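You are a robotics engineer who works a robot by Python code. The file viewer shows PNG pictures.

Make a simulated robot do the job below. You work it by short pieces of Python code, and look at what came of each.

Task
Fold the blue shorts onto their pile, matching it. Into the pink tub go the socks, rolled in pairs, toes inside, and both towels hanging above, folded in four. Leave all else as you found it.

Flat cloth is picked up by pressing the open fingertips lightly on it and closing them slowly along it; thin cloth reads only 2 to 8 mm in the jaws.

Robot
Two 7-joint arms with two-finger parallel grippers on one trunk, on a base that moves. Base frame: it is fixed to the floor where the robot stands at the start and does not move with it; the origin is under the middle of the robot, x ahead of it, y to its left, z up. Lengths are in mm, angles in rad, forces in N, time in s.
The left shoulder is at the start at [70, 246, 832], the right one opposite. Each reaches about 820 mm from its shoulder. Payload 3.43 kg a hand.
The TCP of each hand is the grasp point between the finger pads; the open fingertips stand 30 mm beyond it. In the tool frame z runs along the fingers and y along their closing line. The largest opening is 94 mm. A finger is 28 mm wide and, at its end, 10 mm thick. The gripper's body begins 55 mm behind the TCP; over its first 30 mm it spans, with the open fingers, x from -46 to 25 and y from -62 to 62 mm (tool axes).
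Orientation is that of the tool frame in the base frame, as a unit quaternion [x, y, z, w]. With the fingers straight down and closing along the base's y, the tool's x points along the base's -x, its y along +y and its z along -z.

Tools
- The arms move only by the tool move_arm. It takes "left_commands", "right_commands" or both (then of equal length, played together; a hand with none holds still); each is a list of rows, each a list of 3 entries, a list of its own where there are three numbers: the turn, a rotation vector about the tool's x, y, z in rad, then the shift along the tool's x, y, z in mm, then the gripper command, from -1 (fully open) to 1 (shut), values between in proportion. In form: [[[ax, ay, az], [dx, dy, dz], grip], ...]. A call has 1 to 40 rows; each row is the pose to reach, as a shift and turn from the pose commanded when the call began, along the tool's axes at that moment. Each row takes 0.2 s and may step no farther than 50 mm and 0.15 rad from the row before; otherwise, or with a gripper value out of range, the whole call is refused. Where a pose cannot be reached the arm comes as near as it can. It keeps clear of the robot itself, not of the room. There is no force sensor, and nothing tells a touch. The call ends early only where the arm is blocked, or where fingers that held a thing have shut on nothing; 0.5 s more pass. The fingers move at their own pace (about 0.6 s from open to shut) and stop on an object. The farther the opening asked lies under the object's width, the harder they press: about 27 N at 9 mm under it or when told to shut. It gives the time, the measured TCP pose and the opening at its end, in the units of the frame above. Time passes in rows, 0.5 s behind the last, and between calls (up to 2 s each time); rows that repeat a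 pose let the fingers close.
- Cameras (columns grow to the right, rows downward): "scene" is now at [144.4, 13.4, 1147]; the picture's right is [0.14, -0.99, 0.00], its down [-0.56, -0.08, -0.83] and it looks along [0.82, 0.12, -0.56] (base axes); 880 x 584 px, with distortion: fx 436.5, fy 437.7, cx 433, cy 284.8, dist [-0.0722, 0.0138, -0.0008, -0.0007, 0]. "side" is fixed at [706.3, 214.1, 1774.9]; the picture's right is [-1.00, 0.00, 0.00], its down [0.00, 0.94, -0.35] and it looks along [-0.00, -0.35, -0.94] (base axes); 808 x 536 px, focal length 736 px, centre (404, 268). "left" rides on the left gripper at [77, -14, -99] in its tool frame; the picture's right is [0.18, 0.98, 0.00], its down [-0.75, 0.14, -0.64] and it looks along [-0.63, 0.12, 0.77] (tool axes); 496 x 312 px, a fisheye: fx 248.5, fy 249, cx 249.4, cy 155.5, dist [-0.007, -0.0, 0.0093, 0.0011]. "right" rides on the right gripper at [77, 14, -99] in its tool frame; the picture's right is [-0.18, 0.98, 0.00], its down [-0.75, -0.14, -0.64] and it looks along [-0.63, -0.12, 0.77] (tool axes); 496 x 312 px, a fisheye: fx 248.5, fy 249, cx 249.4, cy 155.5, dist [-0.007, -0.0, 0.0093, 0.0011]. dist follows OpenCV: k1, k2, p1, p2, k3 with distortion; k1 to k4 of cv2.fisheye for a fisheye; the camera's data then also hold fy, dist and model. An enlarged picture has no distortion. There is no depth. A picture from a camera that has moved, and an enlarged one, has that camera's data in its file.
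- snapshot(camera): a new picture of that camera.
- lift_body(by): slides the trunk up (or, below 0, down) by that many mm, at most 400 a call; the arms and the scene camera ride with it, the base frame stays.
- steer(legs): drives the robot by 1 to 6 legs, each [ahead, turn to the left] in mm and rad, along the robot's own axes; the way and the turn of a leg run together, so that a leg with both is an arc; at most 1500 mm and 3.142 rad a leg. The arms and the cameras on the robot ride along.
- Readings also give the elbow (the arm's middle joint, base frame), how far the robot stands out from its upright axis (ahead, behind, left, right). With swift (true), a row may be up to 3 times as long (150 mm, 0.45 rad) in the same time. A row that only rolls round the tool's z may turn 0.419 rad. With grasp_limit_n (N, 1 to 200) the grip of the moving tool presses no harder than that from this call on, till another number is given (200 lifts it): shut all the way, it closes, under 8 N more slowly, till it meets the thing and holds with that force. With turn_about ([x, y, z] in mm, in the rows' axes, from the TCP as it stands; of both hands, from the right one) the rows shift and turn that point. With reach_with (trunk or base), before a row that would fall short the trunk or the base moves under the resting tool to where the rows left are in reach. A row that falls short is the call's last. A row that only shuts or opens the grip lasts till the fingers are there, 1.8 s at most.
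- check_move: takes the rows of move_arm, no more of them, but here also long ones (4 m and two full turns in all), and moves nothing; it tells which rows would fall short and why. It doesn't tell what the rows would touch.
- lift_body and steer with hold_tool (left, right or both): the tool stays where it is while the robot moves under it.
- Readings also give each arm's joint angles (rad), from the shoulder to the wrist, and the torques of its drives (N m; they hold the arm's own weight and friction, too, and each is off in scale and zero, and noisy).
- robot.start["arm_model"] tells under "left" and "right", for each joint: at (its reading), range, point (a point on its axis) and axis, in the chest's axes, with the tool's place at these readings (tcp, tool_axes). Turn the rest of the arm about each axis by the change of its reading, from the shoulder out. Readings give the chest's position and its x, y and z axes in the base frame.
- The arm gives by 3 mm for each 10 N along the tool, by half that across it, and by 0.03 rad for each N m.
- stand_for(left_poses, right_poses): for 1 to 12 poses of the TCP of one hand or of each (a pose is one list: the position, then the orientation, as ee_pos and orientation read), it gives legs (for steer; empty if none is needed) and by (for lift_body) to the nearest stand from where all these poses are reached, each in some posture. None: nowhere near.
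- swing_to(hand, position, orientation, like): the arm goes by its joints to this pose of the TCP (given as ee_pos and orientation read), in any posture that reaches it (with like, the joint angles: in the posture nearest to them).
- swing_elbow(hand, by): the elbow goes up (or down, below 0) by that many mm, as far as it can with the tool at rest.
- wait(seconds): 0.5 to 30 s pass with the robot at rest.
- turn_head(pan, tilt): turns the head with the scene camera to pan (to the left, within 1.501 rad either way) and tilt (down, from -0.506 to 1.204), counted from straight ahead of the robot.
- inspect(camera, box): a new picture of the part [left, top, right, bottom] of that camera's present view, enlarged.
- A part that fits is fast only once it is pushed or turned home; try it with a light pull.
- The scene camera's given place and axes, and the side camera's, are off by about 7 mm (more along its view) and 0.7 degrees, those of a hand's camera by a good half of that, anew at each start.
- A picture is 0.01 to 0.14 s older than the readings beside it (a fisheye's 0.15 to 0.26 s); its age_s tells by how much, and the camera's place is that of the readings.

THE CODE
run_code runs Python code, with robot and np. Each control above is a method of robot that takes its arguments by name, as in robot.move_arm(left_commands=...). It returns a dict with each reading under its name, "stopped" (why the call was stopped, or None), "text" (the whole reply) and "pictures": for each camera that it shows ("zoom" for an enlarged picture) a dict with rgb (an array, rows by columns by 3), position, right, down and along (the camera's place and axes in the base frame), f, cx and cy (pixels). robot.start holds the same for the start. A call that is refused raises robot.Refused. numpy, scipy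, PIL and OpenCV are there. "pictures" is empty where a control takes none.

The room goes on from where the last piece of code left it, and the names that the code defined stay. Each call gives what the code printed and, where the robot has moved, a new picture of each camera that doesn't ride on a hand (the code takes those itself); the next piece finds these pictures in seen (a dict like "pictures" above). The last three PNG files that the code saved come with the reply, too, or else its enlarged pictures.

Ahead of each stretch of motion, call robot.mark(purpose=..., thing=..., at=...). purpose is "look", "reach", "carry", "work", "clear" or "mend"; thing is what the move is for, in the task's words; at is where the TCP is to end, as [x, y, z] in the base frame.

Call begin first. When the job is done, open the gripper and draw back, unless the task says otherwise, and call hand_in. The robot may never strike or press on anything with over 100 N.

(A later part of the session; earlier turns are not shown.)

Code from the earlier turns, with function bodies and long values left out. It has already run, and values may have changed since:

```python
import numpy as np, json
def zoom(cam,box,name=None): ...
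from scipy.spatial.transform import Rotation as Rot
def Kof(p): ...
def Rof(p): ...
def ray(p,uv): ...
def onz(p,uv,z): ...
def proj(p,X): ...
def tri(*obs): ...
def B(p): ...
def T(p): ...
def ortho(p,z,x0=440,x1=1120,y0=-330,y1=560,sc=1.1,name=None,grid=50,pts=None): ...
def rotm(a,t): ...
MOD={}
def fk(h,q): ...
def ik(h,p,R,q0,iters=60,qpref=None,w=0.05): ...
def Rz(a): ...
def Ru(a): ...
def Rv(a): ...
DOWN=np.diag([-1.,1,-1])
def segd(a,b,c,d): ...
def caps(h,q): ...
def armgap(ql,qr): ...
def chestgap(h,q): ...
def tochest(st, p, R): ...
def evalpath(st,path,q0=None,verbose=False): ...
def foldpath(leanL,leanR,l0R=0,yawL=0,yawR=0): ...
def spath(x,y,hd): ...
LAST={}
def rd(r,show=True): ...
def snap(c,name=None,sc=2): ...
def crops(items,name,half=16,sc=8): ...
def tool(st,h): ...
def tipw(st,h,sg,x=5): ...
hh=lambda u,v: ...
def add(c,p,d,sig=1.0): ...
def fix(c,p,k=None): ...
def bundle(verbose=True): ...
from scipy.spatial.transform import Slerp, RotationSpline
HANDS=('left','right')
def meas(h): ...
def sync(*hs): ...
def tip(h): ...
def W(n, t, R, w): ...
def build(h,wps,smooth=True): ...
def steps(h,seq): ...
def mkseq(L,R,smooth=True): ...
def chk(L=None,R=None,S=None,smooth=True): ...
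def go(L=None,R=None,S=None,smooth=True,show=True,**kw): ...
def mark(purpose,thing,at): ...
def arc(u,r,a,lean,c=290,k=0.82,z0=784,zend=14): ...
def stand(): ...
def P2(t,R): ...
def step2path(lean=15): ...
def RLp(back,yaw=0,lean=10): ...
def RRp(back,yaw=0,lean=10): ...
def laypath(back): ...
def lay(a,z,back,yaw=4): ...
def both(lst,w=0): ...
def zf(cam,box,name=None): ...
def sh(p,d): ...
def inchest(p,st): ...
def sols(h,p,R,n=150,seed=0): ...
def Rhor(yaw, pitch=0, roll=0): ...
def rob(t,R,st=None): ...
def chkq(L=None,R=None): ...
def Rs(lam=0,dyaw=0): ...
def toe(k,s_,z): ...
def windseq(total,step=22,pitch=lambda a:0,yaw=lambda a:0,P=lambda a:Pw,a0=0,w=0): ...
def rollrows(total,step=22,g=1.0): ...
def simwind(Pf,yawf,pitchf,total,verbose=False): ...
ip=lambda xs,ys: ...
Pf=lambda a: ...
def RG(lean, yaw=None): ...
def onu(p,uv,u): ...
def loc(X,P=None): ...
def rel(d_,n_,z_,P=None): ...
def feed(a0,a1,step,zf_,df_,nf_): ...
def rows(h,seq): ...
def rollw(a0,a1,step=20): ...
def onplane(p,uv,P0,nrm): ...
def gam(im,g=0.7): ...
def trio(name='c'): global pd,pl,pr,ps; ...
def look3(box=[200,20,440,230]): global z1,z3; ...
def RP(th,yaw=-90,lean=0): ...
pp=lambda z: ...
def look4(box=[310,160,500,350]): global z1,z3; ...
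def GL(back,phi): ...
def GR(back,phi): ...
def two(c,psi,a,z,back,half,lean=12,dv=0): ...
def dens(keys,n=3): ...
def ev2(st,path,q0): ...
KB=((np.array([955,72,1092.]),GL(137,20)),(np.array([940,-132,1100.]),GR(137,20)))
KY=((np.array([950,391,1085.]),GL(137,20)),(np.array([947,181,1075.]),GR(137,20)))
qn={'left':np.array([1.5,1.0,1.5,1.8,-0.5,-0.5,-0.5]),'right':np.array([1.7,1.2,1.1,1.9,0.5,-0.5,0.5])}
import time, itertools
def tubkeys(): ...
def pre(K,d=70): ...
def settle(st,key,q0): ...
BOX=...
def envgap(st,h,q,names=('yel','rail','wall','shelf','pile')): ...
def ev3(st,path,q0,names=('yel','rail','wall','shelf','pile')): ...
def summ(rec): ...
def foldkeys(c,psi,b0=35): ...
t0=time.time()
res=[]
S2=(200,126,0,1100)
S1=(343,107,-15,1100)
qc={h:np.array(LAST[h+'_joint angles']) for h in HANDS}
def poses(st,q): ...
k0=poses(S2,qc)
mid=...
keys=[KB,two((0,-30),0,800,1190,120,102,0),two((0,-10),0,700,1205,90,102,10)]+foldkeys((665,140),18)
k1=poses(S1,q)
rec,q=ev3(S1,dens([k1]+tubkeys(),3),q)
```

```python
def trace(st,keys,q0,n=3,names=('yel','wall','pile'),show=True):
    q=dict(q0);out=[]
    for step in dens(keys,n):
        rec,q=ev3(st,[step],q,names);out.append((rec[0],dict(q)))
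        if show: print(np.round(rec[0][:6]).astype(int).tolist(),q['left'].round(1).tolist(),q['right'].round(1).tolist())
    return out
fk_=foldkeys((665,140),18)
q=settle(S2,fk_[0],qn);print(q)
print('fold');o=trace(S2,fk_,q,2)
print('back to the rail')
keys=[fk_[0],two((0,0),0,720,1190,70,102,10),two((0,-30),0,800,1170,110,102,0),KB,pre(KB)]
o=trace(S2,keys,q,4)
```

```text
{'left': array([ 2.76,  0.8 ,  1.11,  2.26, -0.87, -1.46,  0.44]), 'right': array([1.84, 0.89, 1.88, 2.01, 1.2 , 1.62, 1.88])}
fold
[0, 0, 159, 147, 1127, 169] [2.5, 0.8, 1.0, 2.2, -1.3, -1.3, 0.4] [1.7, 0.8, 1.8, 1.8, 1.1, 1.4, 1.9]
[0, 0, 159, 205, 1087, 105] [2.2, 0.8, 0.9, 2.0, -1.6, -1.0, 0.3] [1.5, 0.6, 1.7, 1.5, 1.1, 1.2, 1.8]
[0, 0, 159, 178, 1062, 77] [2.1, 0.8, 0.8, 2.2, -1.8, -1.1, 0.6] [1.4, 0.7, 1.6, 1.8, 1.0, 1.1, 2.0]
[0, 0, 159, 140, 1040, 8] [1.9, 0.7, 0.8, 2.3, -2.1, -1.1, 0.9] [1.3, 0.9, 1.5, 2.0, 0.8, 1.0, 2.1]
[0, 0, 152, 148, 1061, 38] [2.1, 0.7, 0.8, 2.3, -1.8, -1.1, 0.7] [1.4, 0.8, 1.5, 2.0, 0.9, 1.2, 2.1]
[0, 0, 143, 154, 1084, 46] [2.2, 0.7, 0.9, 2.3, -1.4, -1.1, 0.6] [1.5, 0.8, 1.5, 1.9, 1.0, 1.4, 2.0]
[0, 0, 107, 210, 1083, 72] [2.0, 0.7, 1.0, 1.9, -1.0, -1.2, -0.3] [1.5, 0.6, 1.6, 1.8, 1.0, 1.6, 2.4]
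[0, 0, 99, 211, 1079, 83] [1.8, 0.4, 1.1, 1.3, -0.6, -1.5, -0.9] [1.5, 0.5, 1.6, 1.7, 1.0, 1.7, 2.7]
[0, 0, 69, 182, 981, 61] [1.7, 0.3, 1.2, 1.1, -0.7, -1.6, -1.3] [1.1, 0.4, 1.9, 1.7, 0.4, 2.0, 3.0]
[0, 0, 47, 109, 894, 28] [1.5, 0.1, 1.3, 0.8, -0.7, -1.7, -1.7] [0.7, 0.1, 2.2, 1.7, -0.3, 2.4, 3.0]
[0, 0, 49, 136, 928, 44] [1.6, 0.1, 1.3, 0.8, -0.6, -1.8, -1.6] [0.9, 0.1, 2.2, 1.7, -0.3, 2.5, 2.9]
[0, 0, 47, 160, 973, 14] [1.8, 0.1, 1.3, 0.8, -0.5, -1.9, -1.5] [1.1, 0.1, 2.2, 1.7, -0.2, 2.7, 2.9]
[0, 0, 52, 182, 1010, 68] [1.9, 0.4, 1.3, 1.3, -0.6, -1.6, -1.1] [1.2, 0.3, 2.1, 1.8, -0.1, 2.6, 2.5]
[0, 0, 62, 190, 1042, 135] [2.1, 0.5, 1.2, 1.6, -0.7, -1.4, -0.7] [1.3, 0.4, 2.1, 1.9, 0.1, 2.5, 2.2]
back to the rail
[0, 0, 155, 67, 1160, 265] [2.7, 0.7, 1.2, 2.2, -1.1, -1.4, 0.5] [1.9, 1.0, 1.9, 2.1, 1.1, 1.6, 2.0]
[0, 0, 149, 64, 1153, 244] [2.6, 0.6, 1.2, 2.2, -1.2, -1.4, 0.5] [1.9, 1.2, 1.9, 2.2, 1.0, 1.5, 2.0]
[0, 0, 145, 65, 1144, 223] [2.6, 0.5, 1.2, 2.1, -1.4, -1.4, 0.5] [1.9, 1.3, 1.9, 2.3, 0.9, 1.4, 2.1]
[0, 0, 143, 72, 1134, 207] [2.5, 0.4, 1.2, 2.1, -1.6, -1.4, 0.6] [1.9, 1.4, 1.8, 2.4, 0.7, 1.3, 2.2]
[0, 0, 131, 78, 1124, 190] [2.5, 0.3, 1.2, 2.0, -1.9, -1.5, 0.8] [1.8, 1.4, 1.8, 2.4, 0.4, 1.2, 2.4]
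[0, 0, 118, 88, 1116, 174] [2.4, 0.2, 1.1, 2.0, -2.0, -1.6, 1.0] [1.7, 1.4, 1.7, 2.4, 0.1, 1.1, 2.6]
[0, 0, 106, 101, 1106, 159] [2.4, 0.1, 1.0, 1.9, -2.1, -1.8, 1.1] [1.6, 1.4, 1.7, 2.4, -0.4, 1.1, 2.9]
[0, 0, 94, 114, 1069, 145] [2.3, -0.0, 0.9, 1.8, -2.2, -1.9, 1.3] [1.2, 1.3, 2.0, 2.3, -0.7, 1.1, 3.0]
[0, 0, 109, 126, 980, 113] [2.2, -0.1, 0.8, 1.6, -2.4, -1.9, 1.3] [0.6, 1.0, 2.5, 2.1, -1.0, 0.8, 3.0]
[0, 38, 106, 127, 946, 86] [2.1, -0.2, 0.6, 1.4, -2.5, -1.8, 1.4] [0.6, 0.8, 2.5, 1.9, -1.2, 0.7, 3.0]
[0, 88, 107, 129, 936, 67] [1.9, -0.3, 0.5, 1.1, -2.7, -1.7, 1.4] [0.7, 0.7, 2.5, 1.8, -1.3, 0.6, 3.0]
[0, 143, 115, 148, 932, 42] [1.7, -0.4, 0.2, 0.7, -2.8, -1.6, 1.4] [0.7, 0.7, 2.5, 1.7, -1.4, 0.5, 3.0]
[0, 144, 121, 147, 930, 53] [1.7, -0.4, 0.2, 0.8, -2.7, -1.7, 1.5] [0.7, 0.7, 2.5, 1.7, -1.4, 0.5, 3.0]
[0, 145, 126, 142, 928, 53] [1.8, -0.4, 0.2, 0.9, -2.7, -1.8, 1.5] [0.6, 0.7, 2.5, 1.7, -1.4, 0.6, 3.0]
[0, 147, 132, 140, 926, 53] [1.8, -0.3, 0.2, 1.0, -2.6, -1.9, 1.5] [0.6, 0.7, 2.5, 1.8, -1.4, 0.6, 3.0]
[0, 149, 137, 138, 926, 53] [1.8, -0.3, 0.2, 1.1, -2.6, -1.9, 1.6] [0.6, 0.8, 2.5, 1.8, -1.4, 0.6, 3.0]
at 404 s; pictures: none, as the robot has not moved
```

```python
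def sols(st,h,p,R,n=60,seed=0):
    rng=np.random.default_rng(seed);m=MOD[h];out=[]
    for i in range(n):
        q0=m['rg'][:,0]+rng.random(7)*(m['rg'][:,1]-m['rg'][:,0])
        q,e=ik(h,*tochest(st,p-30*R[:,2],R),q0,iters=80,w=0.0)
        if e<1:
            el=Rz(st[2])@fk(h,q)[2][3]+[st[0],st[1],st[3]];out.append((q,el))
    return out
for h,i in (('left',0),('right',1)):
  for back,phi in ((137,20),(122,10)):
    p=KB[i][0];R=(GL if i==0 else GR)(back,phi)
    s=sols(S2,h,p,R,80);print(h,back,phi,len(s))
    for q,el in sorted(s,key=lambda a:(a[0][5]>0,a[0][2]))[::2]: print('  ',q.round(1).tolist(),el.round())
print(MOD['left']['ax'].round(2),MOD['left']['at'])
```

```text
left 137 20 36
   [1.7, -0.4, 0.2, 0.7, -2.8, -1.6, 1.4] [ 539.  262. 1096.]
   [1.5, -0.2, 0.9, 0.7, 2.8, -1.5, 1.2] [ 552.  306. 1069.]
   [1.5, -0.1, 1.0, 0.7, 2.7, -1.4, 1.1] [ 552.  313. 1060.]
   [1.4, -0.1, 1.3, 0.7, 2.4, -1.3, 1.0] [ 550.  322. 1040.]
   [1.4, -0.1, 1.3, 0.7, 2.3, -1.3, 1.0] [ 550.  324. 1035.]
   [1.2, -0.1, 1.7, 0.7, 1.9, -1.2, 1.0] [ 543.  325. 1010.]
   [1.2, -0.1, 1.9, 0.7, 1.7, -1.1, 0.9] [537. 322. 996.]
   [1.0, -0.1, 2.2, 0.7, 1.2, -1.0, 1.0] [524. 308. 973.]
   [1.0, -0.2, 2.3, 0.7, 1.1, -0.9, 1.0] [521. 305. 970.]
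   [1.0, -0.2, 2.4, 0.7, 0.9, -0.9, 1.0] [516. 297. 965.]
   [1.0, -0.2, 2.5, 0.7, 0.8, -0.9, 1.0] [513. 292. 962.]
   [1.7, -0.4, 0.2, 0.7, -0.6, 1.6, -2.6] [ 539.  262. 1096.]
   [1.6, -0.3, 0.3, 0.7, -0.7, 1.6, -2.7] [ 543.  273. 1093.]
   [1.6, -0.2, 0.7, 0.7, -1.0, 1.5, -2.8] [ 550.  297. 1079.]
   [1.5, -0.1, 0.9, 0.7, -1.2, 1.5, -2.8] [ 552.  308. 1068.]
   [1.4, -0.1, 1.1, 0.7, -1.4, 1.4, -2.8] [ 552.  318. 1051.]
   [1.1, -0.1, 2.0, 0.7, -2.2, 1.0, -2.8] [531. 316. 984.]
   [1.1, -0.1, 2.2, 0.7, -2.3, 1.0, -2.7] [527. 312. 978.]
left 122 10 31
   [1.9, -0.4, 0.4, 0.9, -2.5, -1.5, 1.4] [ 533.  257. 1150.]
   [1.8, -0.3, 0.5, 0.9, -2.6, -1.5, 1.3] [ 539.  271. 1145.]
   [1.5, -0.0, 1.3, 0.9, 2.8, -1.4, 0.8] [ 557.  338. 1066.]
   [1.4, -0.0, 1.5, 0.9, 2.6, -1.3, 0.7] [ 553.  342. 1037.]
   [1.2, -0.0, 1.9, 0.9, 2.2, -1.1, 0.6] [539. 337. 996.]
   [1.1, -0.0, 2.0, 0.9, 2.1, -1.0, 0.5] [533. 332. 983.]
   [1.0, -0.1, 2.2, 0.9, 1.8, -0.9, 0.5] [519. 316. 960.]
   [0.9, -0.2, 2.5, 0.9, 1.4, -0.7, 0.5] [500. 291. 941.]
   [0.9, -0.2, 2.5, 0.9, 1.4, -0.7, 0.5] [497. 287. 939.]
   [0.9, -0.2, 2.5, 0.9, 1.4, -0.7, 0.5] [496. 285. 939.]
   [1.9, -0.4, 0.4, 0.9, -0.3, 1.5, -2.7] [ 533.  258. 1150.]
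   [1.8, -0.3, 0.5, 0.9, -0.5, 1.5, -2.8] [ 542.  278. 1141.]
   [1.8, -0.2, 0.6, 0.9, -0.5, 1.5, -2.8] [ 546.  286. 1137.]
   [1.7, -0.2, 0.8, 0.9, -0.7, 1.5, -2.9] [ 553.  306. 1121.]
   [1.7, -0.1, 0.9, 0.9, -0.8, 1.5, -2.9] [ 555.  313. 1112.]
   [1.6, -0.1, 1.0, 0.9, -0.8, 1.5, -3.0] [ 556.  319. 1105.]
right 137 20 42
   [0.8, -0.3, -2.5, 1.2, -1.0, -1.0, 2.5] [482. -58. 911.]
   [0.8, -0.3, -2.4, 1.2, -1.1, -1.1, 2.5] [486. -47. 919.]
   [2.0, 0.1, -0.1, 1.2, -2.8, -2.0, 2.1] [ 548. -154. 1179.]
   [1.9, 0.5, 0.5, 1.2, 2.8, -1.8, 1.7] [ 529. -243. 1152.]
   [1.8, 0.5, 0.5, 1.2, 2.7, -1.7, 1.6] [ 526. -252. 1146.]
   [1.7, 0.6, 0.8, 1.2, 2.5, -1.6, 1.5] [ 514. -278. 1117.]
   [1.2, 0.8, 1.7, 1.2, 1.8, -1.1, 1.3] [ 483. -303. 1023.]
   [1.0, 0.7, 2.0, 1.2, 1.5, -1.0, 1.3] [ 474. -294.  986.]
   [0.9, 0.7, 2.2, 1.2, 1.3, -0.9, 1.3] [ 469. -286.  968.]
   [0.8, 0.6, 2.4, 1.2, 1.1, -0.8, 1.3] [ 465. -274.  948.]
   [0.8, 0.6, 2.5, 1.2, 0.9, -0.8, 1.4] [ 462. -259.  932.]
   [0.8, -0.3, -2.5, 1.2, 1.5, 1.0, -1.2] [482. -58. 911.]
   [0.8, -0.4, -2.4, 1.2, 1.4, 1.1, -1.2] [489. -40. 926.]
   [0.8, -0.4, -2.4, 1.2, 1.3, 1.2, -1.2] [491. -36. 930.]
   [1.8, -0.3, -0.7, 1.2, -0.3, 2.0, -2.0] [ 550.  -49. 1138.]
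   [1.9, -0.1, -0.3, 1.2, -0.7, 2.1, -2.3] [ 552.  -99. 1169.]
   [1.9, 0.3, 0.2, 1.2, -1.2, 1.9, -2.5] [ 541. -196. 1174.]
   [1.7, 0.7, 0.8, 1.2, -1.6, 1.6, -2.6] [ 514. -279. 1117.]
   [1.3, 0.8, 1.6, 1.2, -2.0, 1.2, -2.5] [ 486. -303. 1031.]
   [1.1, 0.8, 1.8, 1.2, -2.0, 1.1, -2.5] [ 480. -301. 1012.]
   [1.0, 0.7, 2.0, 1.2, -2.2, 1.0, -2.4] [ 474. -295.  989.]
right 122 10 41
   [2.1, 0.0, -0.1, 1.5, -2.7, -1.8, 2.0] [ 528. -131. 1234.]
   [2.2, 0.1, 0.0, 1.5, -2.8, -1.8, 1.9] [ 526. -158. 1233.]
   [1.9, 0.7, 0.7, 1.5, 2.8, -1.5, 1.4] [ 503. -282. 1167.]
   [1.9, 0.7, 0.7, 1.5, 2.8, -1.5, 1.4] [ 502. -283. 1166.]
   [1.9, 0.7, 0.8, 1.5, 2.7, -1.4, 1.3] [ 498. -293. 1152.]
   [1.8, 0.8, 0.9, 1.5, 2.6, -1.3, 1.2] [ 492. -306. 1130.]
   [1.7, 0.8, 1.1, 1.5, 2.5, -1.2, 1.1] [ 486. -316. 1106.]
   [1.0, 0.8, 2.0, 1.5, 2.1, -0.9, 0.8] [ 461. -317. 1002.]
   [0.8, 0.7, 2.4, 1.5, 1.8, -0.6, 0.7] [ 450. -291.  948.]
   [0.7, 0.7, 2.5, 1.5, 1.8, -0.6, 0.7] [ 448. -282.  936.]
   [0.7, 0.6, 2.5, 1.5, 1.7, -0.5, 0.6] [ 446. -276.  928.]
   [2.0, -0.4, -0.5, 1.5, -0.3, 1.8, -1.8] [ 528.  -33. 1203.]
   [2.1, -0.3, -0.4, 1.5, -0.4, 1.8, -1.9] [ 529.  -51. 1213.]
   [2.1, -0.2, -0.3, 1.5, -0.4, 1.8, -2.0] [ 530.  -70. 1222.]
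   [2.1, 0.0, -0.1, 1.5, -0.7, 1.8, -2.2] [ 528. -131. 1234.]
   [2.0, 0.6, 0.5, 1.5, -1.1, 1.5, -2.6] [ 507. -267. 1183.]
   [1.7, 0.8, 1.1, 1.5, -1.3, 1.2, -2.7] [ 486. -315. 1107.]
   [1.3, 0.9, 1.7, 1.5, -1.4, 1.0, -2.8] [ 470. -323. 1041.]
   [1.1, 0.8, 2.0, 1.5, -1.5, 0.9, -2.8] [ 462. -318. 1005.]
   [0.9, 0.8, 2.3, 1.5, -1.6, 0.7, -2.8] [ 453. -302.  965.]
   [0.8, 0.7, 2.4, 1.5, -1.6, 0.6, -2.8] [ 450. -290.  946.]
[[ 0.   -1.    0.  ]
 [-0.87  0.    0.49]
 [-0.37 -0.66 -0.66]
 [ 0.59  0.38 -0.71]
 [-0.7   0.68 -0.22]
 [-0.87  0.01  0.5 ]
 [ 0.   -0.    1.  ]] [ 2.63  0.72  1.05  1.61 -0.01 -2.25  1.58]
at 404 s; pictures: none, as the robot has not moved
```

```python
r=robot.check_move(left_commands=[[[0,0,0.1],[0,0,10],0]]);print(r.keys());print(r['text'])
qg={'left':np.array([1.2,-0.1,1.7,0.7,1.9,-1.2,1.0]),'right':np.array([1.1,0.75,1.9,1.2,1.6,-1.05,1.3])}
qg=settle(S2,KB,qg)
keys=[KB,two((0,-30),0,830,1150,120,102,0),two((0,20),5,740,1195,85,102,12),two((0,110),12,700,1170,55,102,15)]+foldkeys((665,140),22)
o=trace(S2,keys,qg,3)
```

```text
dict_keys(['stopped', 'text', 'every row is in reach', 'pictures'])
every row is in reach
[0, 0, 129, 158, 986, 68] [1.1, 0.1, 1.8, 1.1, 2.1, -1.2, 0.6] [1.0, 0.9, 2.0, 1.6, 1.9, -1.0, 1.0]
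[0, 0, 115, 152, 963, 89] [1.0, 0.1, 1.9, 1.4, 2.3, -1.2, 0.4] [0.9, 1.0, 2.1, 1.8, 2.2, -1.0, 0.8]
[0, 0, 94, 136, 941, 120] [0.9, 0.1, 2.0, 1.6, 2.4, -1.3, 0.2] [0.9, 1.1, 2.1, 2.1, 2.6, -1.1, 0.6]
[0, 31, 122, 129, 921, 132] [0.8, 0.1, 2.2, 1.9, 2.8, -1.4, -0.1] [0.8, 1.1, 2.3, 2.2, 2.8, -1.0, 0.3]
[10, 82, 162, 29, 864, 161] [0.5, -0.3, 2.5, 2.2, 2.8, -1.3, -0.9] [2.9, 0.7, 0.1, 2.3, 2.8, -1.0, 1.5]
[76, 115, 163, 8, 862, 192] [0.4, -0.4, 2.5, 2.3, 2.8, -1.5, -1.0] [2.9, 0.8, 0.3, 2.2, 2.8, -0.5, 1.3]
[126, 124, 155, -13, 853, 173] [0.3, -0.4, 2.5, 2.4, 2.8, -1.6, -1.0] [2.9, 0.4, 0.4, 2.1, 2.8, -0.3, 1.6]
[182, 114, 119, -14, 853, 154] [0.3, -0.4, 2.5, 2.5, 2.8, -1.8, -0.9] [2.9, 0.3, 0.5, 2.0, 2.8, -0.0, 1.7]
[249, 86, 70, -10, 855, 170] [0.3, -0.4, 2.5, 2.5, 2.8, -2.0, -0.8] [2.9, 0.1, 0.6, 1.9, 2.8, 0.3, 1.8]
[234, 0, 98, -20, 849, 218] [0.2, -0.4, 2.5, 2.5, 2.8, -2.0, -0.7] [2.9, 0.5, 0.8, 2.0, 2.0, 0.6, 2.3]
[243, 0, 138, -26, 844, 229] [0.2, -0.4, 2.5, 2.5, 2.8, -2.0, -0.7] [2.8, 0.6, 0.8, 2.0, 2.0, 0.8, 2.0]
[271, 0, 170, -39, 840, 245] [0.1, -0.4, 2.5, 2.5, 2.8, -2.0, -0.6] [2.7, 0.7, 0.9, 2.0, 2.0, 1.0, 1.7]
[212, 0, 167, -47, 836, 189] [-0.0, -0.4, 2.5, 2.5, 2.8, -1.9, -0.6] [2.5, 0.6, 0.9, 1.9, 2.0, 0.8, 1.8]
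[199, 0, 145, -43, 835, 137] [-0.1, -0.4, 2.5, 2.4, 2.8, -1.9, -0.6] [2.3, 0.5, 0.9, 1.7, 2.0, 0.7, 1.8]
[230, 0, 137, -39, 835, 93] [-0.1, -0.4, 2.5, 2.3, 2.8, -1.8, -0.5] [2.0, 0.4, 0.9, 1.4, 2.0, 0.6, 1.7]
[186, 0, 136, -52, 838, 105] [-0.2, -0.4, 2.5, 2.3, 2.8, -1.8, -0.6] [2.1, 0.4, 0.8, 1.6, 1.9, 0.5, 1.9]
[145, 0, 137, -52, 846, 55] [-0.4, -0.4, 2.5, 2.4, 2.8, -1.7, -0.6] [2.1, 0.4, 0.7, 1.8, 1.8, 0.4, 2.1]
[111, 0, 140, -52, 860, 8] [-0.5, -0.4, 2.5, 2.4, 2.8, -1.6, -0.6] [2.2, 0.3, 0.5, 1.9, 1.5, 0.1, 2.6]
[122, 0, 140, -52, 859, 32] [-0.5, -0.4, 2.5, 2.4, 2.8, -1.7, -0.6] [2.2, 0.4, 0.5, 1.9, 1.8, 0.3, 2.2]
[143, 0, 143, -52, 858, 43] [-0.5, -0.4, 2.5, 2.4, 2.8, -1.7, -0.6] [2.2, 0.4, 0.6, 1.9, 1.9, 0.5, 2.1]
[171, 0, 148, -52, 857, 48] [-0.5, -0.4, 2.5, 2.4, 2.8, -1.8, -0.6] [2.3, 0.4, 0.7, 1.9, 1.9, 0.7, 2.0]
[249, 0, 96, -52, 849, 66] [-0.4, -0.4, 2.5, 2.3, 2.8, -1.8, -0.7] [2.3, 0.3, 0.7, 1.8, 2.0, 0.8, 2.2]
[329, 0, 53, -52, 843, 84] [-0.3, -0.4, 2.5, 2.2, 2.8, -1.8, -0.9] [2.2, 0.3, 0.7, 1.8, 2.0, 0.8, 2.5]
[407, 0, 26, -38, 838, 101] [-0.2, -0.4, 2.5, 2.1, 2.8, -1.9, -1.1] [2.2, 0.2, 0.7, 1.7, 2.1, 0.9, 2.7]
[409, 0, 6, -32, 837, 105] [-0.2, -0.4, 2.5, 2.0, 2.8, -1.9, -1.4] [2.3, 0.0, 0.6, 1.7, 2.3, 0.7, 3.0]
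[408, 6, -28, -23, 836, 98] [-0.1, -0.4, 2.5, 1.9, 2.8, -1.9, -1.6] [2.4, -0.3, 0.4, 1.7, 2.8, 0.6, 3.0]
[404, 89, -26, -10, 835, 76] [-0.1, -0.4, 2.5, 1.8, 2.8, -1.9, -1.8] [2.2, -0.3, 0.4, 1.5, 2.8, 0.8, 3.0]
[412, 81, -25, -16, 835, 91] [-0.1, -0.4, 2.5, 1.9, 2.8, -1.9, -1.8] [2.3, -0.3, 0.4, 1.5, 2.8, 0.8, 3.0]
[424, 70, -17, -18, 835, 107] [-0.1, -0.4, 2.5, 1.9, 2.8, -1.9, -1.9] [2.5, -0.3, 0.5, 1.6, 2.8, 0.9, 3.0]
[442, 57, -17, -14, 838, 116] [0.0, -0.4, 2.5, 1.9, 2.8, -2.1, -1.7] [2.6, -0.3, 0.5, 1.6, 2.8, 1.0, 3.0]
[424, 0, -14, -21, 837, 136] [0.0, -0.4, 2.5, 2.0, 2.8, -2.0, -1.5] [2.7, -0.2, 0.5, 1.8, 2.7, 0.8, 3.0]
[399, 0, -1, -26, 836, 160] [-0.0, -0.4, 2.5, 2.0, 2.8, -2.0, -1.2] [2.7, -0.1, 0.6, 1.8, 2.6, 0.8, 2.8]
[368, 0, 21, -30, 836, 164] [-0.0, -0.4, 2.5, 2.1, 2.8, -1.9, -1.0] [2.8, 0.0, 0.6, 1.9, 2.4, 0.8, 2.6]
at 404 s; pictures: scene, side
```

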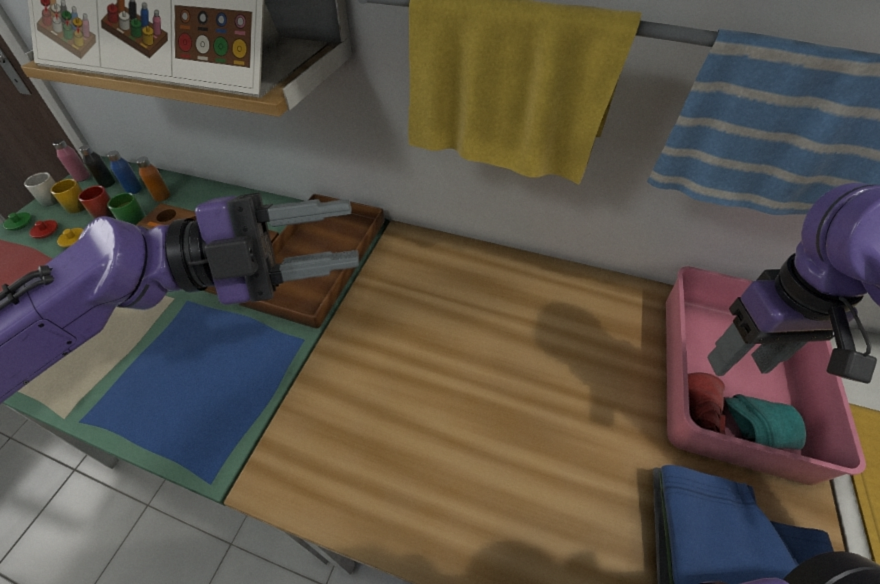

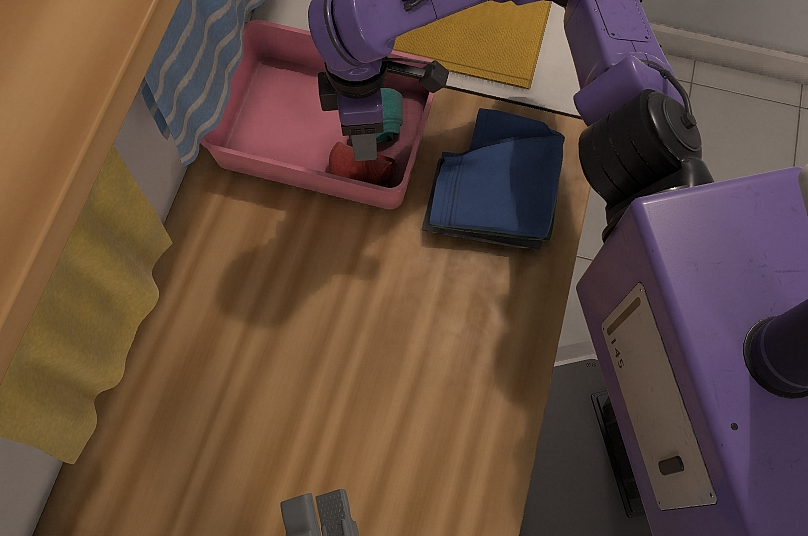

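```python
def SG(s,yin=38,phi=98):  # side grip of a hanging flap; s=+1 left, -1 right; camera up
    return Ru(s*(phi-90))@Rhor(-s*yin,0,0)
def SL(s,lean=40,psi=0,back=0): # laying pose: camera toward the wall, hand leaning outward
    return Rz(psi)@Rv(-back)@Ru(-s*lean)@Rz(180)@DOWN
print(SG(1).round(2),SL(1).round(2),SL(-1).round(2))
def side2(c,psi,a,z,half=98,lean=42,back=0):
    Q=Rz(psi);c=np.array([c[0],c[1],0.])
    return tuple((c+Q@[a,s*half,z],SL(s,lean,psi,back)) for s in (1,-1))
KB2=((np.array([950,67,1085.]),SG(1)),(np.array([933,-127,1093.]),SG(-1)))
KY2=((np.array([944,386,1077.]),SG(1)),(np.array([941,186,1067.]),SG(-1)))
def pre2(K,d=70): return tuple((p-d*R[:,2],R) for p,R in K)
def fold2(c,psi):
    m=np.array([c[0],c[1],0])+Rz(psi)@[82,0,0]
    return [side2(c,psi,-15,1125,98,60,10),side2(c,psi,150,935,98,50,10),side2(c,psi,15,792,98,40),side2(c,psi,15,830,135,35),
            (two(m,psi-90,0,850,0,64,9)[0],two(m,psi-0,0,880,0,90,15)[1]),two(m,psi-90,0,786,0,64,9),two(m,psi-90,0,900,0,64,9),two(m+[-20,-60,0],psi-50,0,985,10,64,9)]
st=(200,126,0,1050)
qc={h:np.array(LAST[h+'_joint angles']) for h in HANDS};k0=poses(st,qc)
keys=[k0,pre2(KB2),KB2,side2((0,-20),0,760,1195,98,75,35),side2((0,100),5,690,1195,98,65,20)]+fold2((660,200),15)
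o=trace(st,keys,qc,4)
```

```text
[[ 0.   -0.62  0.79]
 [-0.14 -0.78 -0.61]
 [ 0.99 -0.11 -0.09]] [[ 1.   -0.    0.  ]
 [-0.   -0.77 -0.64]
 [ 0.    0.64 -0.77]] [[ 1.   -0.    0.  ]
 [-0.   -0.77  0.64]
 [-0.   -0.64 -0.77]]
[0, 0, 374, 234, 1041, 95] [1.5, 1.0, 1.8, 1.9, -0.5, -0.7, -2.2] [2.2, 1.6, 1.1, 1.8, -0.4, -2.1, 1.6]
[0, 0, 339, 231, 1075, 120] [1.7, 0.9, 1.7, 1.8, -1.0, -0.6, -2.3] [2.2, 1.4, 1.1, 1.6, -0.2, -1.7, 1.7]
[0, 0, 289, 224, 1085, 87] [1.8, 0.7, 1.5, 1.8, -1.7, -0.4, -2.2] [2.1, 1.4, 1.1, 1.5, -0.1, -1.1, 1.8]
[0, 0, 242, 224, 1075, 42] [1.7, 0.6, 1.6, 1.6, -2.5, -0.5, -2.0] [2.1, 1.2, 1.1, 1.6, -0.1, -0.4, 1.9]
[0, 0, 221, 223, 1075, 41] [1.7, 0.5, 1.6, 1.5, -2.5, -0.4, -2.0] [2.1, 1.2, 1.1, 1.6, -0.1, -0.4, 1.9]
[0, 0, 200, 220, 1077, 38] [1.7, 0.5, 1.6, 1.5, -2.5, -0.4, -2.1] [2.0, 1.1, 1.2, 1.5, -0.0, -0.4, 1.9]
[0, 0, 178, 213, 1078, 24] [1.7, 0.4, 1.6, 1.4, -2.5, -0.4, -2.1] [2.0, 1.1, 1.2, 1.5, -0.0, -0.4, 1.8]
[0, 0, 157, 206, 1081, 10] [1.7, 0.4, 1.6, 1.3, -2.4, -0.3, -2.1] [2.0, 1.0, 1.2, 1.4, 0.0, -0.4, 1.8]
[0, 0, 159, 195, 1141, 43] [2.1, 0.4, 1.2, 1.4, -1.4, -0.1, -2.6] [2.2, 1.0, 1.0, 1.4, 0.1, -0.7, 2.2]
[0, 0, 162, 217, 1128, 75] [1.9, 0.5, 1.6, 1.4, -1.0, -0.5, -2.8] [2.3, 1.0, 0.9, 1.4, 0.2, -1.0, 2.6]
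[0, 0, 164, 223, 1117, 92] [1.8, 0.6, 1.7, 1.5, -0.7, -0.7, -2.8] [2.4, 1.0, 0.9, 1.3, 0.4, -1.3, 2.9]
[0, 0, 165, 212, 1110, 104] [1.8, 0.6, 1.8, 1.5, -0.4, -0.9, -2.6] [2.7, 0.6, 0.1, 1.3, 1.3, -1.8, 3.0]
[0, 0, 165, 201, 1114, 124] [1.8, 0.8, 1.8, 1.6, -0.4, -1.0, -2.5] [2.8, 0.5, 0.1, 1.4, 1.3, -1.7, 3.0]
[0, 1, 165, 168, 1116, 145] [1.9, 0.9, 1.8, 1.7, -0.4, -1.0, -2.4] [2.9, 0.3, -0.1, 1.5, 1.6, -1.8, 3.0]
[0, 16, 165, 164, 1115, 165] [1.9, 1.0, 1.8, 1.8, -0.3, -1.1, -2.3] [2.9, 0.2, 0.0, 1.6, 1.5, -1.6, 3.0]
[0, 38, 163, 171, 1111, 186] [2.0, 1.2, 1.8, 1.8, -0.3, -1.3, -2.2] [2.9, 0.3, 0.2, 1.7, 1.3, -1.4, 3.0]
[0, 42, 164, 162, 1104, 202] [2.0, 1.2, 1.7, 1.9, -0.3, -1.2, -2.1] [2.9, 0.3, 0.2, 1.7, 1.3, -1.4, 3.0]
[0, 42, 165, 157, 1096, 219] [2.0, 1.3, 1.7, 2.0, -0.3, -1.2, -2.0] [2.9, 0.2, 0.2, 1.7, 1.3, -1.4, 3.0]
[0, 54, 166, 153, 1088, 224] [2.0, 1.4, 1.7, 2.1, -0.4, -1.2, -2.0] [2.9, 0.2, 0.2, 1.7, 1.3, -1.5, 3.0]
[0, 66, 166, 145, 1079, 215] [2.0, 1.5, 1.7, 2.2, -0.4, -1.2, -1.9] [2.9, 0.2, 0.2, 1.7, 1.3, -1.5, 3.0]
[0, 38, 163, 133, 1077, 172] [2.0, 1.4, 1.6, 2.1, -0.5, -1.2, -2.0] [2.7, 0.1, 0.2, 1.6, 1.3, -1.5, 3.0]
[0, 28, 163, 107, 1075, 132] [1.9, 1.4, 1.5, 2.0, -0.5, -1.1, -2.1] [2.5, -0.1, 0.1, 1.4, 1.5, -1.6, 3.0]
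[0, 25, 160, 127, 1073, 100] [1.8, 1.3, 1.5, 1.9, -0.6, -1.1, -2.3] [2.4, -0.1, 0.2, 1.2, 1.4, -1.5, 3.0]
[0, 36, 158, 137, 1067, 73] [1.7, 1.2, 1.5, 1.7, -0.6, -1.1, -2.4] [2.2, -0.1, 0.1, 1.0, 1.4, -1.5, 3.0]
[0, 0, 161, 131, 1061, 95] [1.7, 1.2, 1.4, 1.8, -0.7, -1.0, -2.3] [2.2, -0.2, 0.0, 1.1, 1.4, -1.5, 3.0]
[0, 0, 160, 122, 1056, 78] [1.7, 1.3, 1.4, 1.9, -0.8, -1.0, -2.2] [2.2, -0.2, 0.0, 1.3, 1.4, -1.4, 2.9]
[0, 0, 160, 115, 1050, 37] [1.6, 1.3, 1.3, 2.0, -0.9, -0.9, -2.2] [2.3, -0.2, 0.1, 1.5, 1.3, -1.3, 2.8]
[0, 0, 159, 112, 1045, 4] [1.6, 1.3, 1.3, 2.1, -1.0, -0.9, -2.1] [2.3, -0.2, 0.1, 1.6, 1.3, -1.2, 2.7]
[0, 0, 177, 111, 1047, 5] [1.6, 1.4, 1.3, 2.1, -1.0, -0.9, -2.1] [2.3, -0.2, 0.1, 1.6, 1.3, -1.2, 2.7]
[0, 0, 195, 110, 1049, 11] [1.7, 1.4, 1.3, 2.1, -1.0, -1.0, -2.0] [2.3, -0.2, 0.1, 1.6, 1.2, -1.2, 2.8]
[0, 0, 213, 109, 1051, 20] [1.7, 1.4, 1.3, 2.2, -0.9, -1.1, -2.0] [2.3, -0.2, 0.1, 1.6, 1.2, -1.2, 2.8]
[0, 0, 231, 107, 1052, 30] [1.7, 1.4, 1.3, 2.2, -0.9, -1.1, -2.0] [2.4, -0.2, 0.0, 1.6, 1.2, -1.2, 2.8]
[0, 49, 191, 57, 1069, 36] [1.8, 1.2, 1.3, 2.0, -0.9, -1.3, -1.8] [2.4, -0.4, -0.0, 1.7, 1.5, -1.2, 3.0]
[0, 139, 147, 41, 1088, 29] [1.8, 0.9, 1.3, 1.7, -0.8, -1.4, -1.7] [2.5, -0.4, 0.1, 1.9, 1.6, -0.9, 3.0]
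[0, 255, 97, 91, 1101, 95] [1.8, 0.6, 1.3, 1.4, -0.7, -1.6, -1.6] [2.6, -0.1, 0.3, 1.9, 1.6, -0.3, 3.0]
[0, 0, 7, 161, 1099, 46] [1.8, 0.3, 1.2, 1.0, -0.5, -1.9, -1.6] [2.1, 0.1, 0.9, 1.2, 2.2, 1.3, 1.6]
[0, 0, 8, 155, 1093, 46] [1.8, 0.3, 1.2, 1.0, -0.5, -1.8, -1.7] [2.1, 0.1, 0.8, 1.4, 2.2, 1.1, 2.2]
[0, 0, 18, 140, 1085, 46] [1.7, 0.3, 1.2, 1.0, -0.6, -1.8, -1.7] [2.2, 0.0, 0.8, 1.5, 2.2, 1.0, 2.8]
[0, 4, 36, 53, 1078, 49] [1.7, 0.3, 1.2, 1.0, -0.6, -1.8, -1.7] [2.4, -0.4, 0.5, 1.5, 2.8, 0.7, 3.0]
[0, 130, 17, 74, 1070, 54] [1.7, 0.3, 1.2, 1.0, -0.6, -1.7, -1.7] [2.3, -0.4, 0.4, 1.3, 2.8, 1.1, 3.0]
[0, 123, 20, 62, 1085, 47] [1.7, 0.3, 1.2, 1.0, -0.6, -1.8, -1.7] [2.4, -0.4, 0.5, 1.3, 2.8, 1.1, 3.0]
[0, 115, 24, 49, 1098, 46] [1.8, 0.3, 1.2, 1.0, -0.5, -1.8, -1.7] [2.4, -0.4, 0.5, 1.3, 2.8, 1.2, 3.0]
[0, 105, 26, 36, 1112, 43] [1.8, 0.3, 1.2, 1.0, -0.5, -1.9, -1.6] [2.5, -0.4, 0.5, 1.4, 2.8, 1.2, 3.0]
[0, 95, 26, 23, 1125, 23] [1.9, 0.3, 1.2, 1.0, -0.4, -2.0, -1.6] [2.6, -0.4, 0.5, 1.4, 2.8, 1.3, 3.0]
[0, 36, 43, 2, 1143, 34] [1.9, 0.3, 1.2, 1.1, -0.4, -1.9, -1.4] [2.7, -0.4, 0.5, 1.5, 2.8, 1.1, 3.0]
[0, 0, 54, 20, 1161, 57] [2.0, 0.4, 1.2, 1.2, -0.4, -1.8, -1.3] [2.8, -0.2, 0.6, 1.6, 2.7, 1.0, 3.0]
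[0, 0, 56, 45, 1177, 83] [2.1, 0.5, 1.2, 1.3, -0.4, -1.7, -1.1] [2.8, -0.1, 0.6, 1.7, 2.6, 1.1, 2.8]
[0, 0, 62, 68, 1193, 112] [2.2, 0.5, 1.1, 1.4, -0.4, -1.6, -0.9] [2.8, 0.0, 0.7, 1.7, 2.4, 1.1, 2.7]
at 404 s; pictures: none, as the robot has not moved
```

```python
FL={1:np.eye(3),-1:Rz(180)}
def SG(s,yin=38,phi=98): return Ru(s*(phi-90))@Rhor(-s*yin,0,0)@FL[s]
def SL(s,lean=40,psi=0,back=0): return Rz(psi)@Rv(-back)@Ru(-s*lean)@Rz(180)@DOWN@FL[s]
KB2=((np.array([950,67,1085.]),SG(1)),(np.array([933,-127,1093.]),SG(-1)))
KY2=((np.array([944,386,1077.]),SG(1)),(np.array([941,186,1067.]),SG(-1)))
def fold2(c,psi):
    m=np.array([c[0],c[1],0])+Rz(psi)@[82,0,0]
    return [side2(c,psi,-15,1125,98,60,10),side2(c,psi,150,935,98,50,10),side2(c,psi,15,792,98,40),side2(c,psi,15,830,135,35),
            two(m,psi-80,0,850,0,80,12),two(m,psi-90,0,786,0,64,9),two(m,psi-90,0,900,0,64,9),two(m+[-20,-60,0],psi-50,0,985,10,64,9)]
st=(200,126,0,1050)
k0=poses(st,qc)
for i in (0,1): print(np.degrees(Rot.from_matrix(k0[i][1].T@KB2[i][1]).magnitude()))
keys=[k0,pre2(KB2),KB2,side2((0,-20),0,760,1195,98,70,30),side2((0,100),5,690,1195,98,65,20)]+fold2((660,200),10)
o=trace(st,keys,qc,3)
```

```text
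130.0934714904582
96.59916784832515
[0, 0, 335, 233, 1015, 109] [1.5, 0.9, 1.8, 1.9, -0.7, -0.7, -2.2] [2.5, 1.8, 1.0, 2.2, -1.0, -1.8, 0.9]
[0, 0, 302, 226, 1054, 104] [1.8, 0.8, 1.6, 1.8, -1.4, -0.5, -2.2] [2.6, 1.6, 0.9, 2.0, -1.2, -1.0, 0.3]
[0, 0, 242, 225, 1074, 42] [1.7, 0.6, 1.6, 1.6, -2.5, -0.5, -2.0] [2.0, 1.3, 1.3, 1.6, -0.2, -0.4, -1.1]
[0, 0, 214, 222, 1075, 41] [1.7, 0.5, 1.6, 1.5, -2.5, -0.4, -2.1] [1.9, 1.2, 1.3, 1.6, -0.2, -0.4, -1.1]
[0, 0, 185, 216, 1077, 29] [1.7, 0.4, 1.6, 1.4, -2.5, -0.4, -2.1] [1.9, 1.1, 1.3, 1.5, -0.2, -0.4, -1.2]
[0, 0, 157, 206, 1081, 10] [1.7, 0.4, 1.6, 1.3, -2.4, -0.3, -2.1] [1.9, 1.0, 1.3, 1.4, -0.2, -0.4, -1.2]
[0, 0, 160, 202, 1136, 57] [2.0, 0.5, 1.3, 1.4, -1.2, -0.3, -2.7] [2.2, 1.1, 1.1, 1.4, -0.1, -0.8, -0.6]
[0, 0, 162, 215, 1142, 88] [1.9, 0.6, 1.6, 1.4, -0.8, -0.7, -2.7] [2.3, 1.0, 1.0, 1.3, 0.1, -1.2, -0.1]
[0, 0, 165, 220, 1138, 103] [1.9, 0.6, 1.7, 1.5, -0.4, -0.9, -2.5] [2.3, 1.0, 1.1, 1.3, 0.4, -1.6, 0.3]
[0, 0, 164, 231, 1135, 131] [1.9, 0.8, 1.7, 1.6, -0.4, -1.0, -2.4] [2.4, 1.0, 1.1, 1.4, 0.3, -1.4, 0.4]
[0, 0, 164, 239, 1128, 158] [2.0, 1.0, 1.7, 1.7, -0.3, -1.1, -2.3] [2.4, 1.0, 1.1, 1.6, 0.2, -1.3, 0.4]
[0, 0, 164, 227, 1117, 186] [2.0, 1.2, 1.7, 1.8, -0.3, -1.3, -2.2] [2.5, 0.9, 1.1, 1.6, 0.2, -1.2, 0.5]
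[0, 0, 164, 223, 1107, 201] [2.0, 1.3, 1.7, 1.9, -0.3, -1.3, -2.1] [2.4, 0.9, 1.1, 1.7, 0.2, -1.2, 0.5]
[0, 0, 163, 215, 1096, 218] [2.1, 1.3, 1.6, 2.0, -0.3, -1.3, -2.1] [2.4, 0.8, 1.1, 1.7, 0.2, -1.2, 0.6]
[0, 0, 163, 206, 1085, 235] [2.1, 1.4, 1.6, 2.1, -0.3, -1.3, -2.0] [2.4, 0.8, 1.1, 1.7, 0.2, -1.2, 0.6]
[0, 0, 163, 217, 1083, 181] [1.9, 1.4, 1.5, 2.0, -0.4, -1.2, -2.2] [2.2, 0.7, 1.0, 1.6, 0.1, -1.1, 0.5]
[0, 0, 162, 211, 1080, 128] [1.8, 1.2, 1.5, 1.8, -0.5, -1.2, -2.3] [2.1, 0.5, 1.0, 1.4, 0.1, -1.1, 0.4]
[0, 0, 161, 201, 1071, 76] [1.7, 1.1, 1.4, 1.6, -0.5, -1.1, -2.5] [1.9, 0.4, 1.0, 1.1, 0.1, -1.2, 0.3]
[0, 0, 161, 209, 1063, 108] [1.7, 1.2, 1.4, 1.8, -0.6, -1.1, -2.4] [1.9, 0.4, 0.9, 1.3, 0.0, -1.0, 0.3]
[0, 0, 160, 214, 1055, 51] [1.7, 1.2, 1.3, 1.9, -0.7, -1.0, -2.3] [2.0, 0.5, 0.9, 1.5, -0.1, -0.9, 0.3]
[0, 0, 159, 215, 1047, 4] [1.6, 1.3, 1.2, 2.0, -0.9, -0.9, -2.2] [2.0, 0.5, 0.8, 1.7, -0.1, -0.8, 0.3]
[0, 0, 183, 214, 1051, 7] [1.7, 1.3, 1.2, 2.1, -0.9, -1.0, -2.2] [2.0, 0.5, 0.8, 1.7, -0.1, -0.8, 0.4]
[0, 0, 207, 212, 1054, 16] [1.7, 1.3, 1.3, 2.1, -0.9, -1.1, -2.2] [2.1, 0.5, 0.7, 1.7, -0.1, -0.9, 0.4]
[0, 0, 231, 210, 1056, 30] [1.7, 1.4, 1.3, 2.1, -0.8, -1.2, -2.1] [2.1, 0.5, 0.7, 1.7, -0.1, -0.9, 0.4]
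[0, 0, 139, 170, 1080, 70] [1.8, 1.0, 1.3, 1.8, -0.8, -1.3, -1.8] [2.3, 0.3, 0.7, 1.8, -0.3, -0.8, 0.6]
[0, 0, 70, 131, 1101, 98] [1.8, 0.6, 1.2, 1.4, -0.6, -1.6, -1.7] [2.4, 0.1, 0.7, 1.8, -0.3, -0.7, 0.8]
[0, 0, 73, 65, 1092, 21] [1.8, 0.2, 1.2, 0.8, -0.4, -1.9, -1.6] [2.5, -0.2, 0.7, 1.7, -0.3, -0.8, 0.9]
[0, 0, 59, 67, 1086, 28] [1.7, 0.2, 1.2, 0.8, -0.5, -1.9, -1.7] [2.4, -0.2, 0.7, 1.6, -0.4, -0.8, 1.0]
[0, 0, 43, 71, 1079, 38] [1.7, 0.2, 1.2, 0.9, -0.5, -1.8, -1.8] [2.4, -0.3, 0.7, 1.6, -0.4, -0.8, 1.1]
[0, 0, 28, 77, 1071, 51] [1.7, 0.2, 1.2, 0.9, -0.6, -1.7, -1.8] [2.3, -0.3, 0.7, 1.5, -0.4, -0.8, 1.2]
[0, 0, 27, 79, 1090, 43] [1.7, 0.2, 1.2, 0.9, -0.5, -1.8, -1.8] [2.3, -0.2, 0.7, 1.5, -0.4, -0.9, 1.2]
[0, 0, 25, 82, 1108, 42] [1.8, 0.2, 1.2, 0.9, -0.5, -1.9, -1.7] [2.4, -0.2, 0.8, 1.5, -0.4, -1.0, 1.2]
[0, 0, 22, 84, 1124, 19] [1.9, 0.2, 1.2, 0.9, -0.4, -2.0, -1.7] [2.4, -0.1, 0.9, 1.5, -0.3, -1.2, 1.2]
[0, 0, 53, 102, 1149, 33] [2.0, 0.3, 1.2, 1.1, -0.4, -1.9, -1.5] [2.5, -0.0, 0.9, 1.6, -0.4, -1.2, 1.0]
[0, 0, 55, 118, 1172, 63] [2.1, 0.4, 1.1, 1.2, -0.4, -1.7, -1.3] [2.5, 0.1, 1.0, 1.7, -0.5, -1.3, 0.9]
[0, 0, 62, 132, 1194, 99] [2.2, 0.5, 1.1, 1.4, -0.4, -1.6, -1.0] [2.5, 0.3, 1.0, 1.7, -0.5, -1.4, 0.7]
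at 404 s; pictures: none, as the robot has not moved
```

```python
ps=fix('scene',snap('scene'));pd=fix('side',snap('side'))
w=onplane(ps,np.array([[352.,58]]),np.array([1079,0,0.]),np.array([1.,0,0]));print('wall pt',w)
print('front',T(onz(ps,np.array([283.,112]),w[0][2])), T(onz(ps,np.array([25.,75]),w[0][2])))
z1=zf('scene',(620,100,780,220),'z1');z2=zf('side',(130,70,250,190),'z2')
print(z1['rgb'].shape,z2['rgb'].shape)
```

```text
wall pt [[1079.    551.95 1110.82]]
front [ 891.25  564.17 1110.82] [ 888.98 1059.48 1110.82]
(580, 880, 3) (536, 808, 3)
at 404 s; pictures: z1.png, z2.png
```

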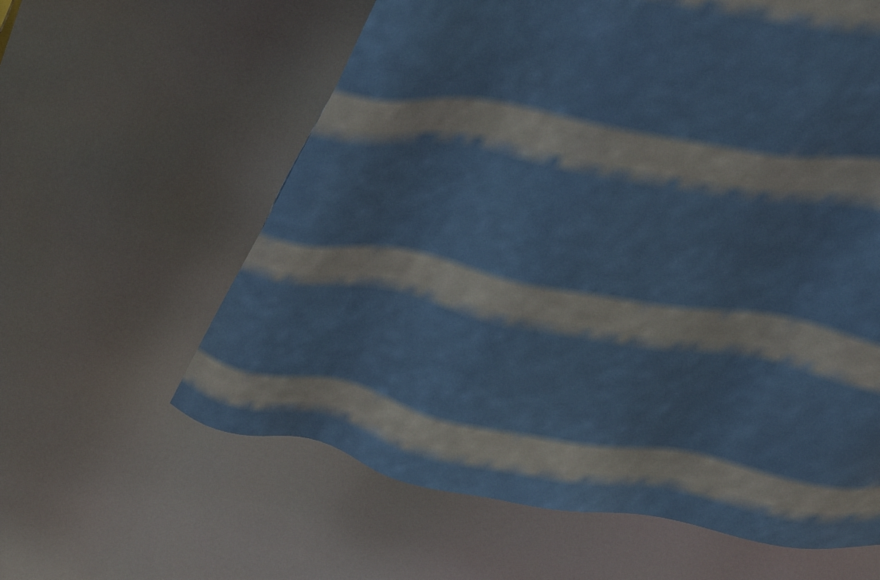

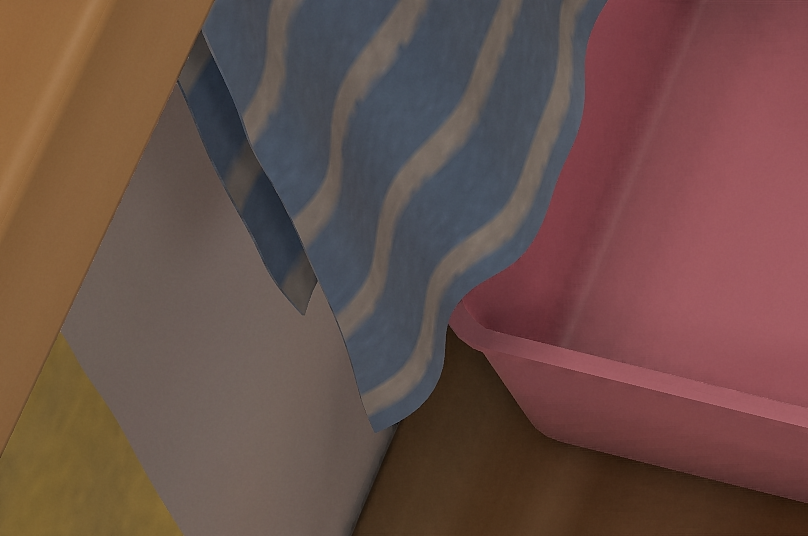

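```python
X,e=tri((z1,(170,403)),(z2,(373,432)));print(T(X),e)
BOX['nsh']=([885,550,1090],[1079,1100,1400])
mark('reach','blue striped towel',(933,-127,1093))
r=robot.steer(legs=[[-115,-0.469]]);rd(r);sync();print(stand())
```

```text
[ 955.02   85.54 1063.3 ] [1.0, 1.0]
t 406.4 stopped None base [225.0, 69.9, -0.275] chest [226.4, 70.6, 1102.0]
left tcp [ 656.3  169.5 1104.3] tip [ 656.8  139.6 1104.5] open 40.2 q [1.23, 1.07, 1.95, 2.04, -0.11, -0.72, -2.19] elb [ 434.  611. 1059.]
right tcp [ 529.6 -298.   965.7] tip [ 529.6 -297.9  935.7] open 49.1 q [2.25, 1.86, 1.15, 2.26, -0.66, -2.38, 1.46] elb [ 227. -405. 1058.]
(np.float64(200.6339691616274), np.float64(126.44101557030906), np.float64(-0.8124299228156001), np.float64(1102.0))
at 406 s; pictures: scene, side
```

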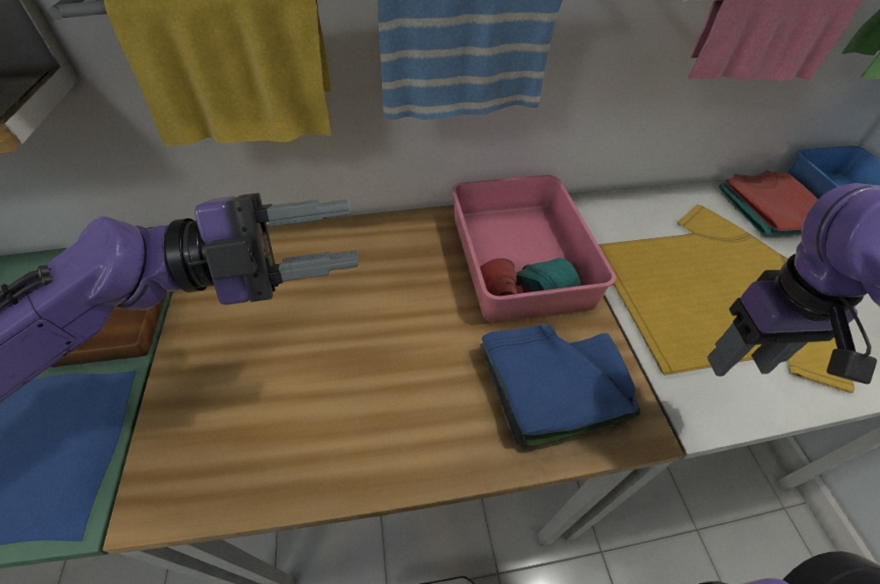

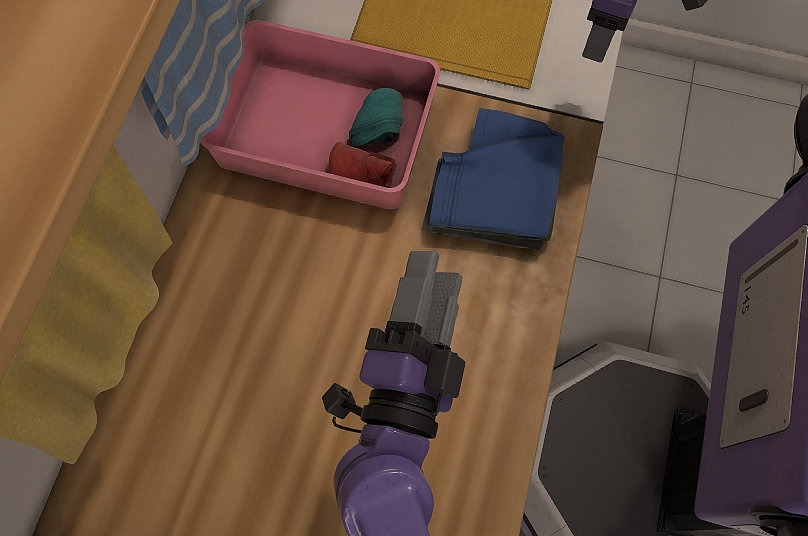

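```python
z1=zf('scene',(365,10,565,142),'z1');z2=zf('side',(130,0,290,180),'z2');print(z1['rgb'].shape,z2['rgb'].shape)
```

```text
(580, 880, 3) (536, 808, 3)
at 406 s; pictures: z1.png, z2.png
```

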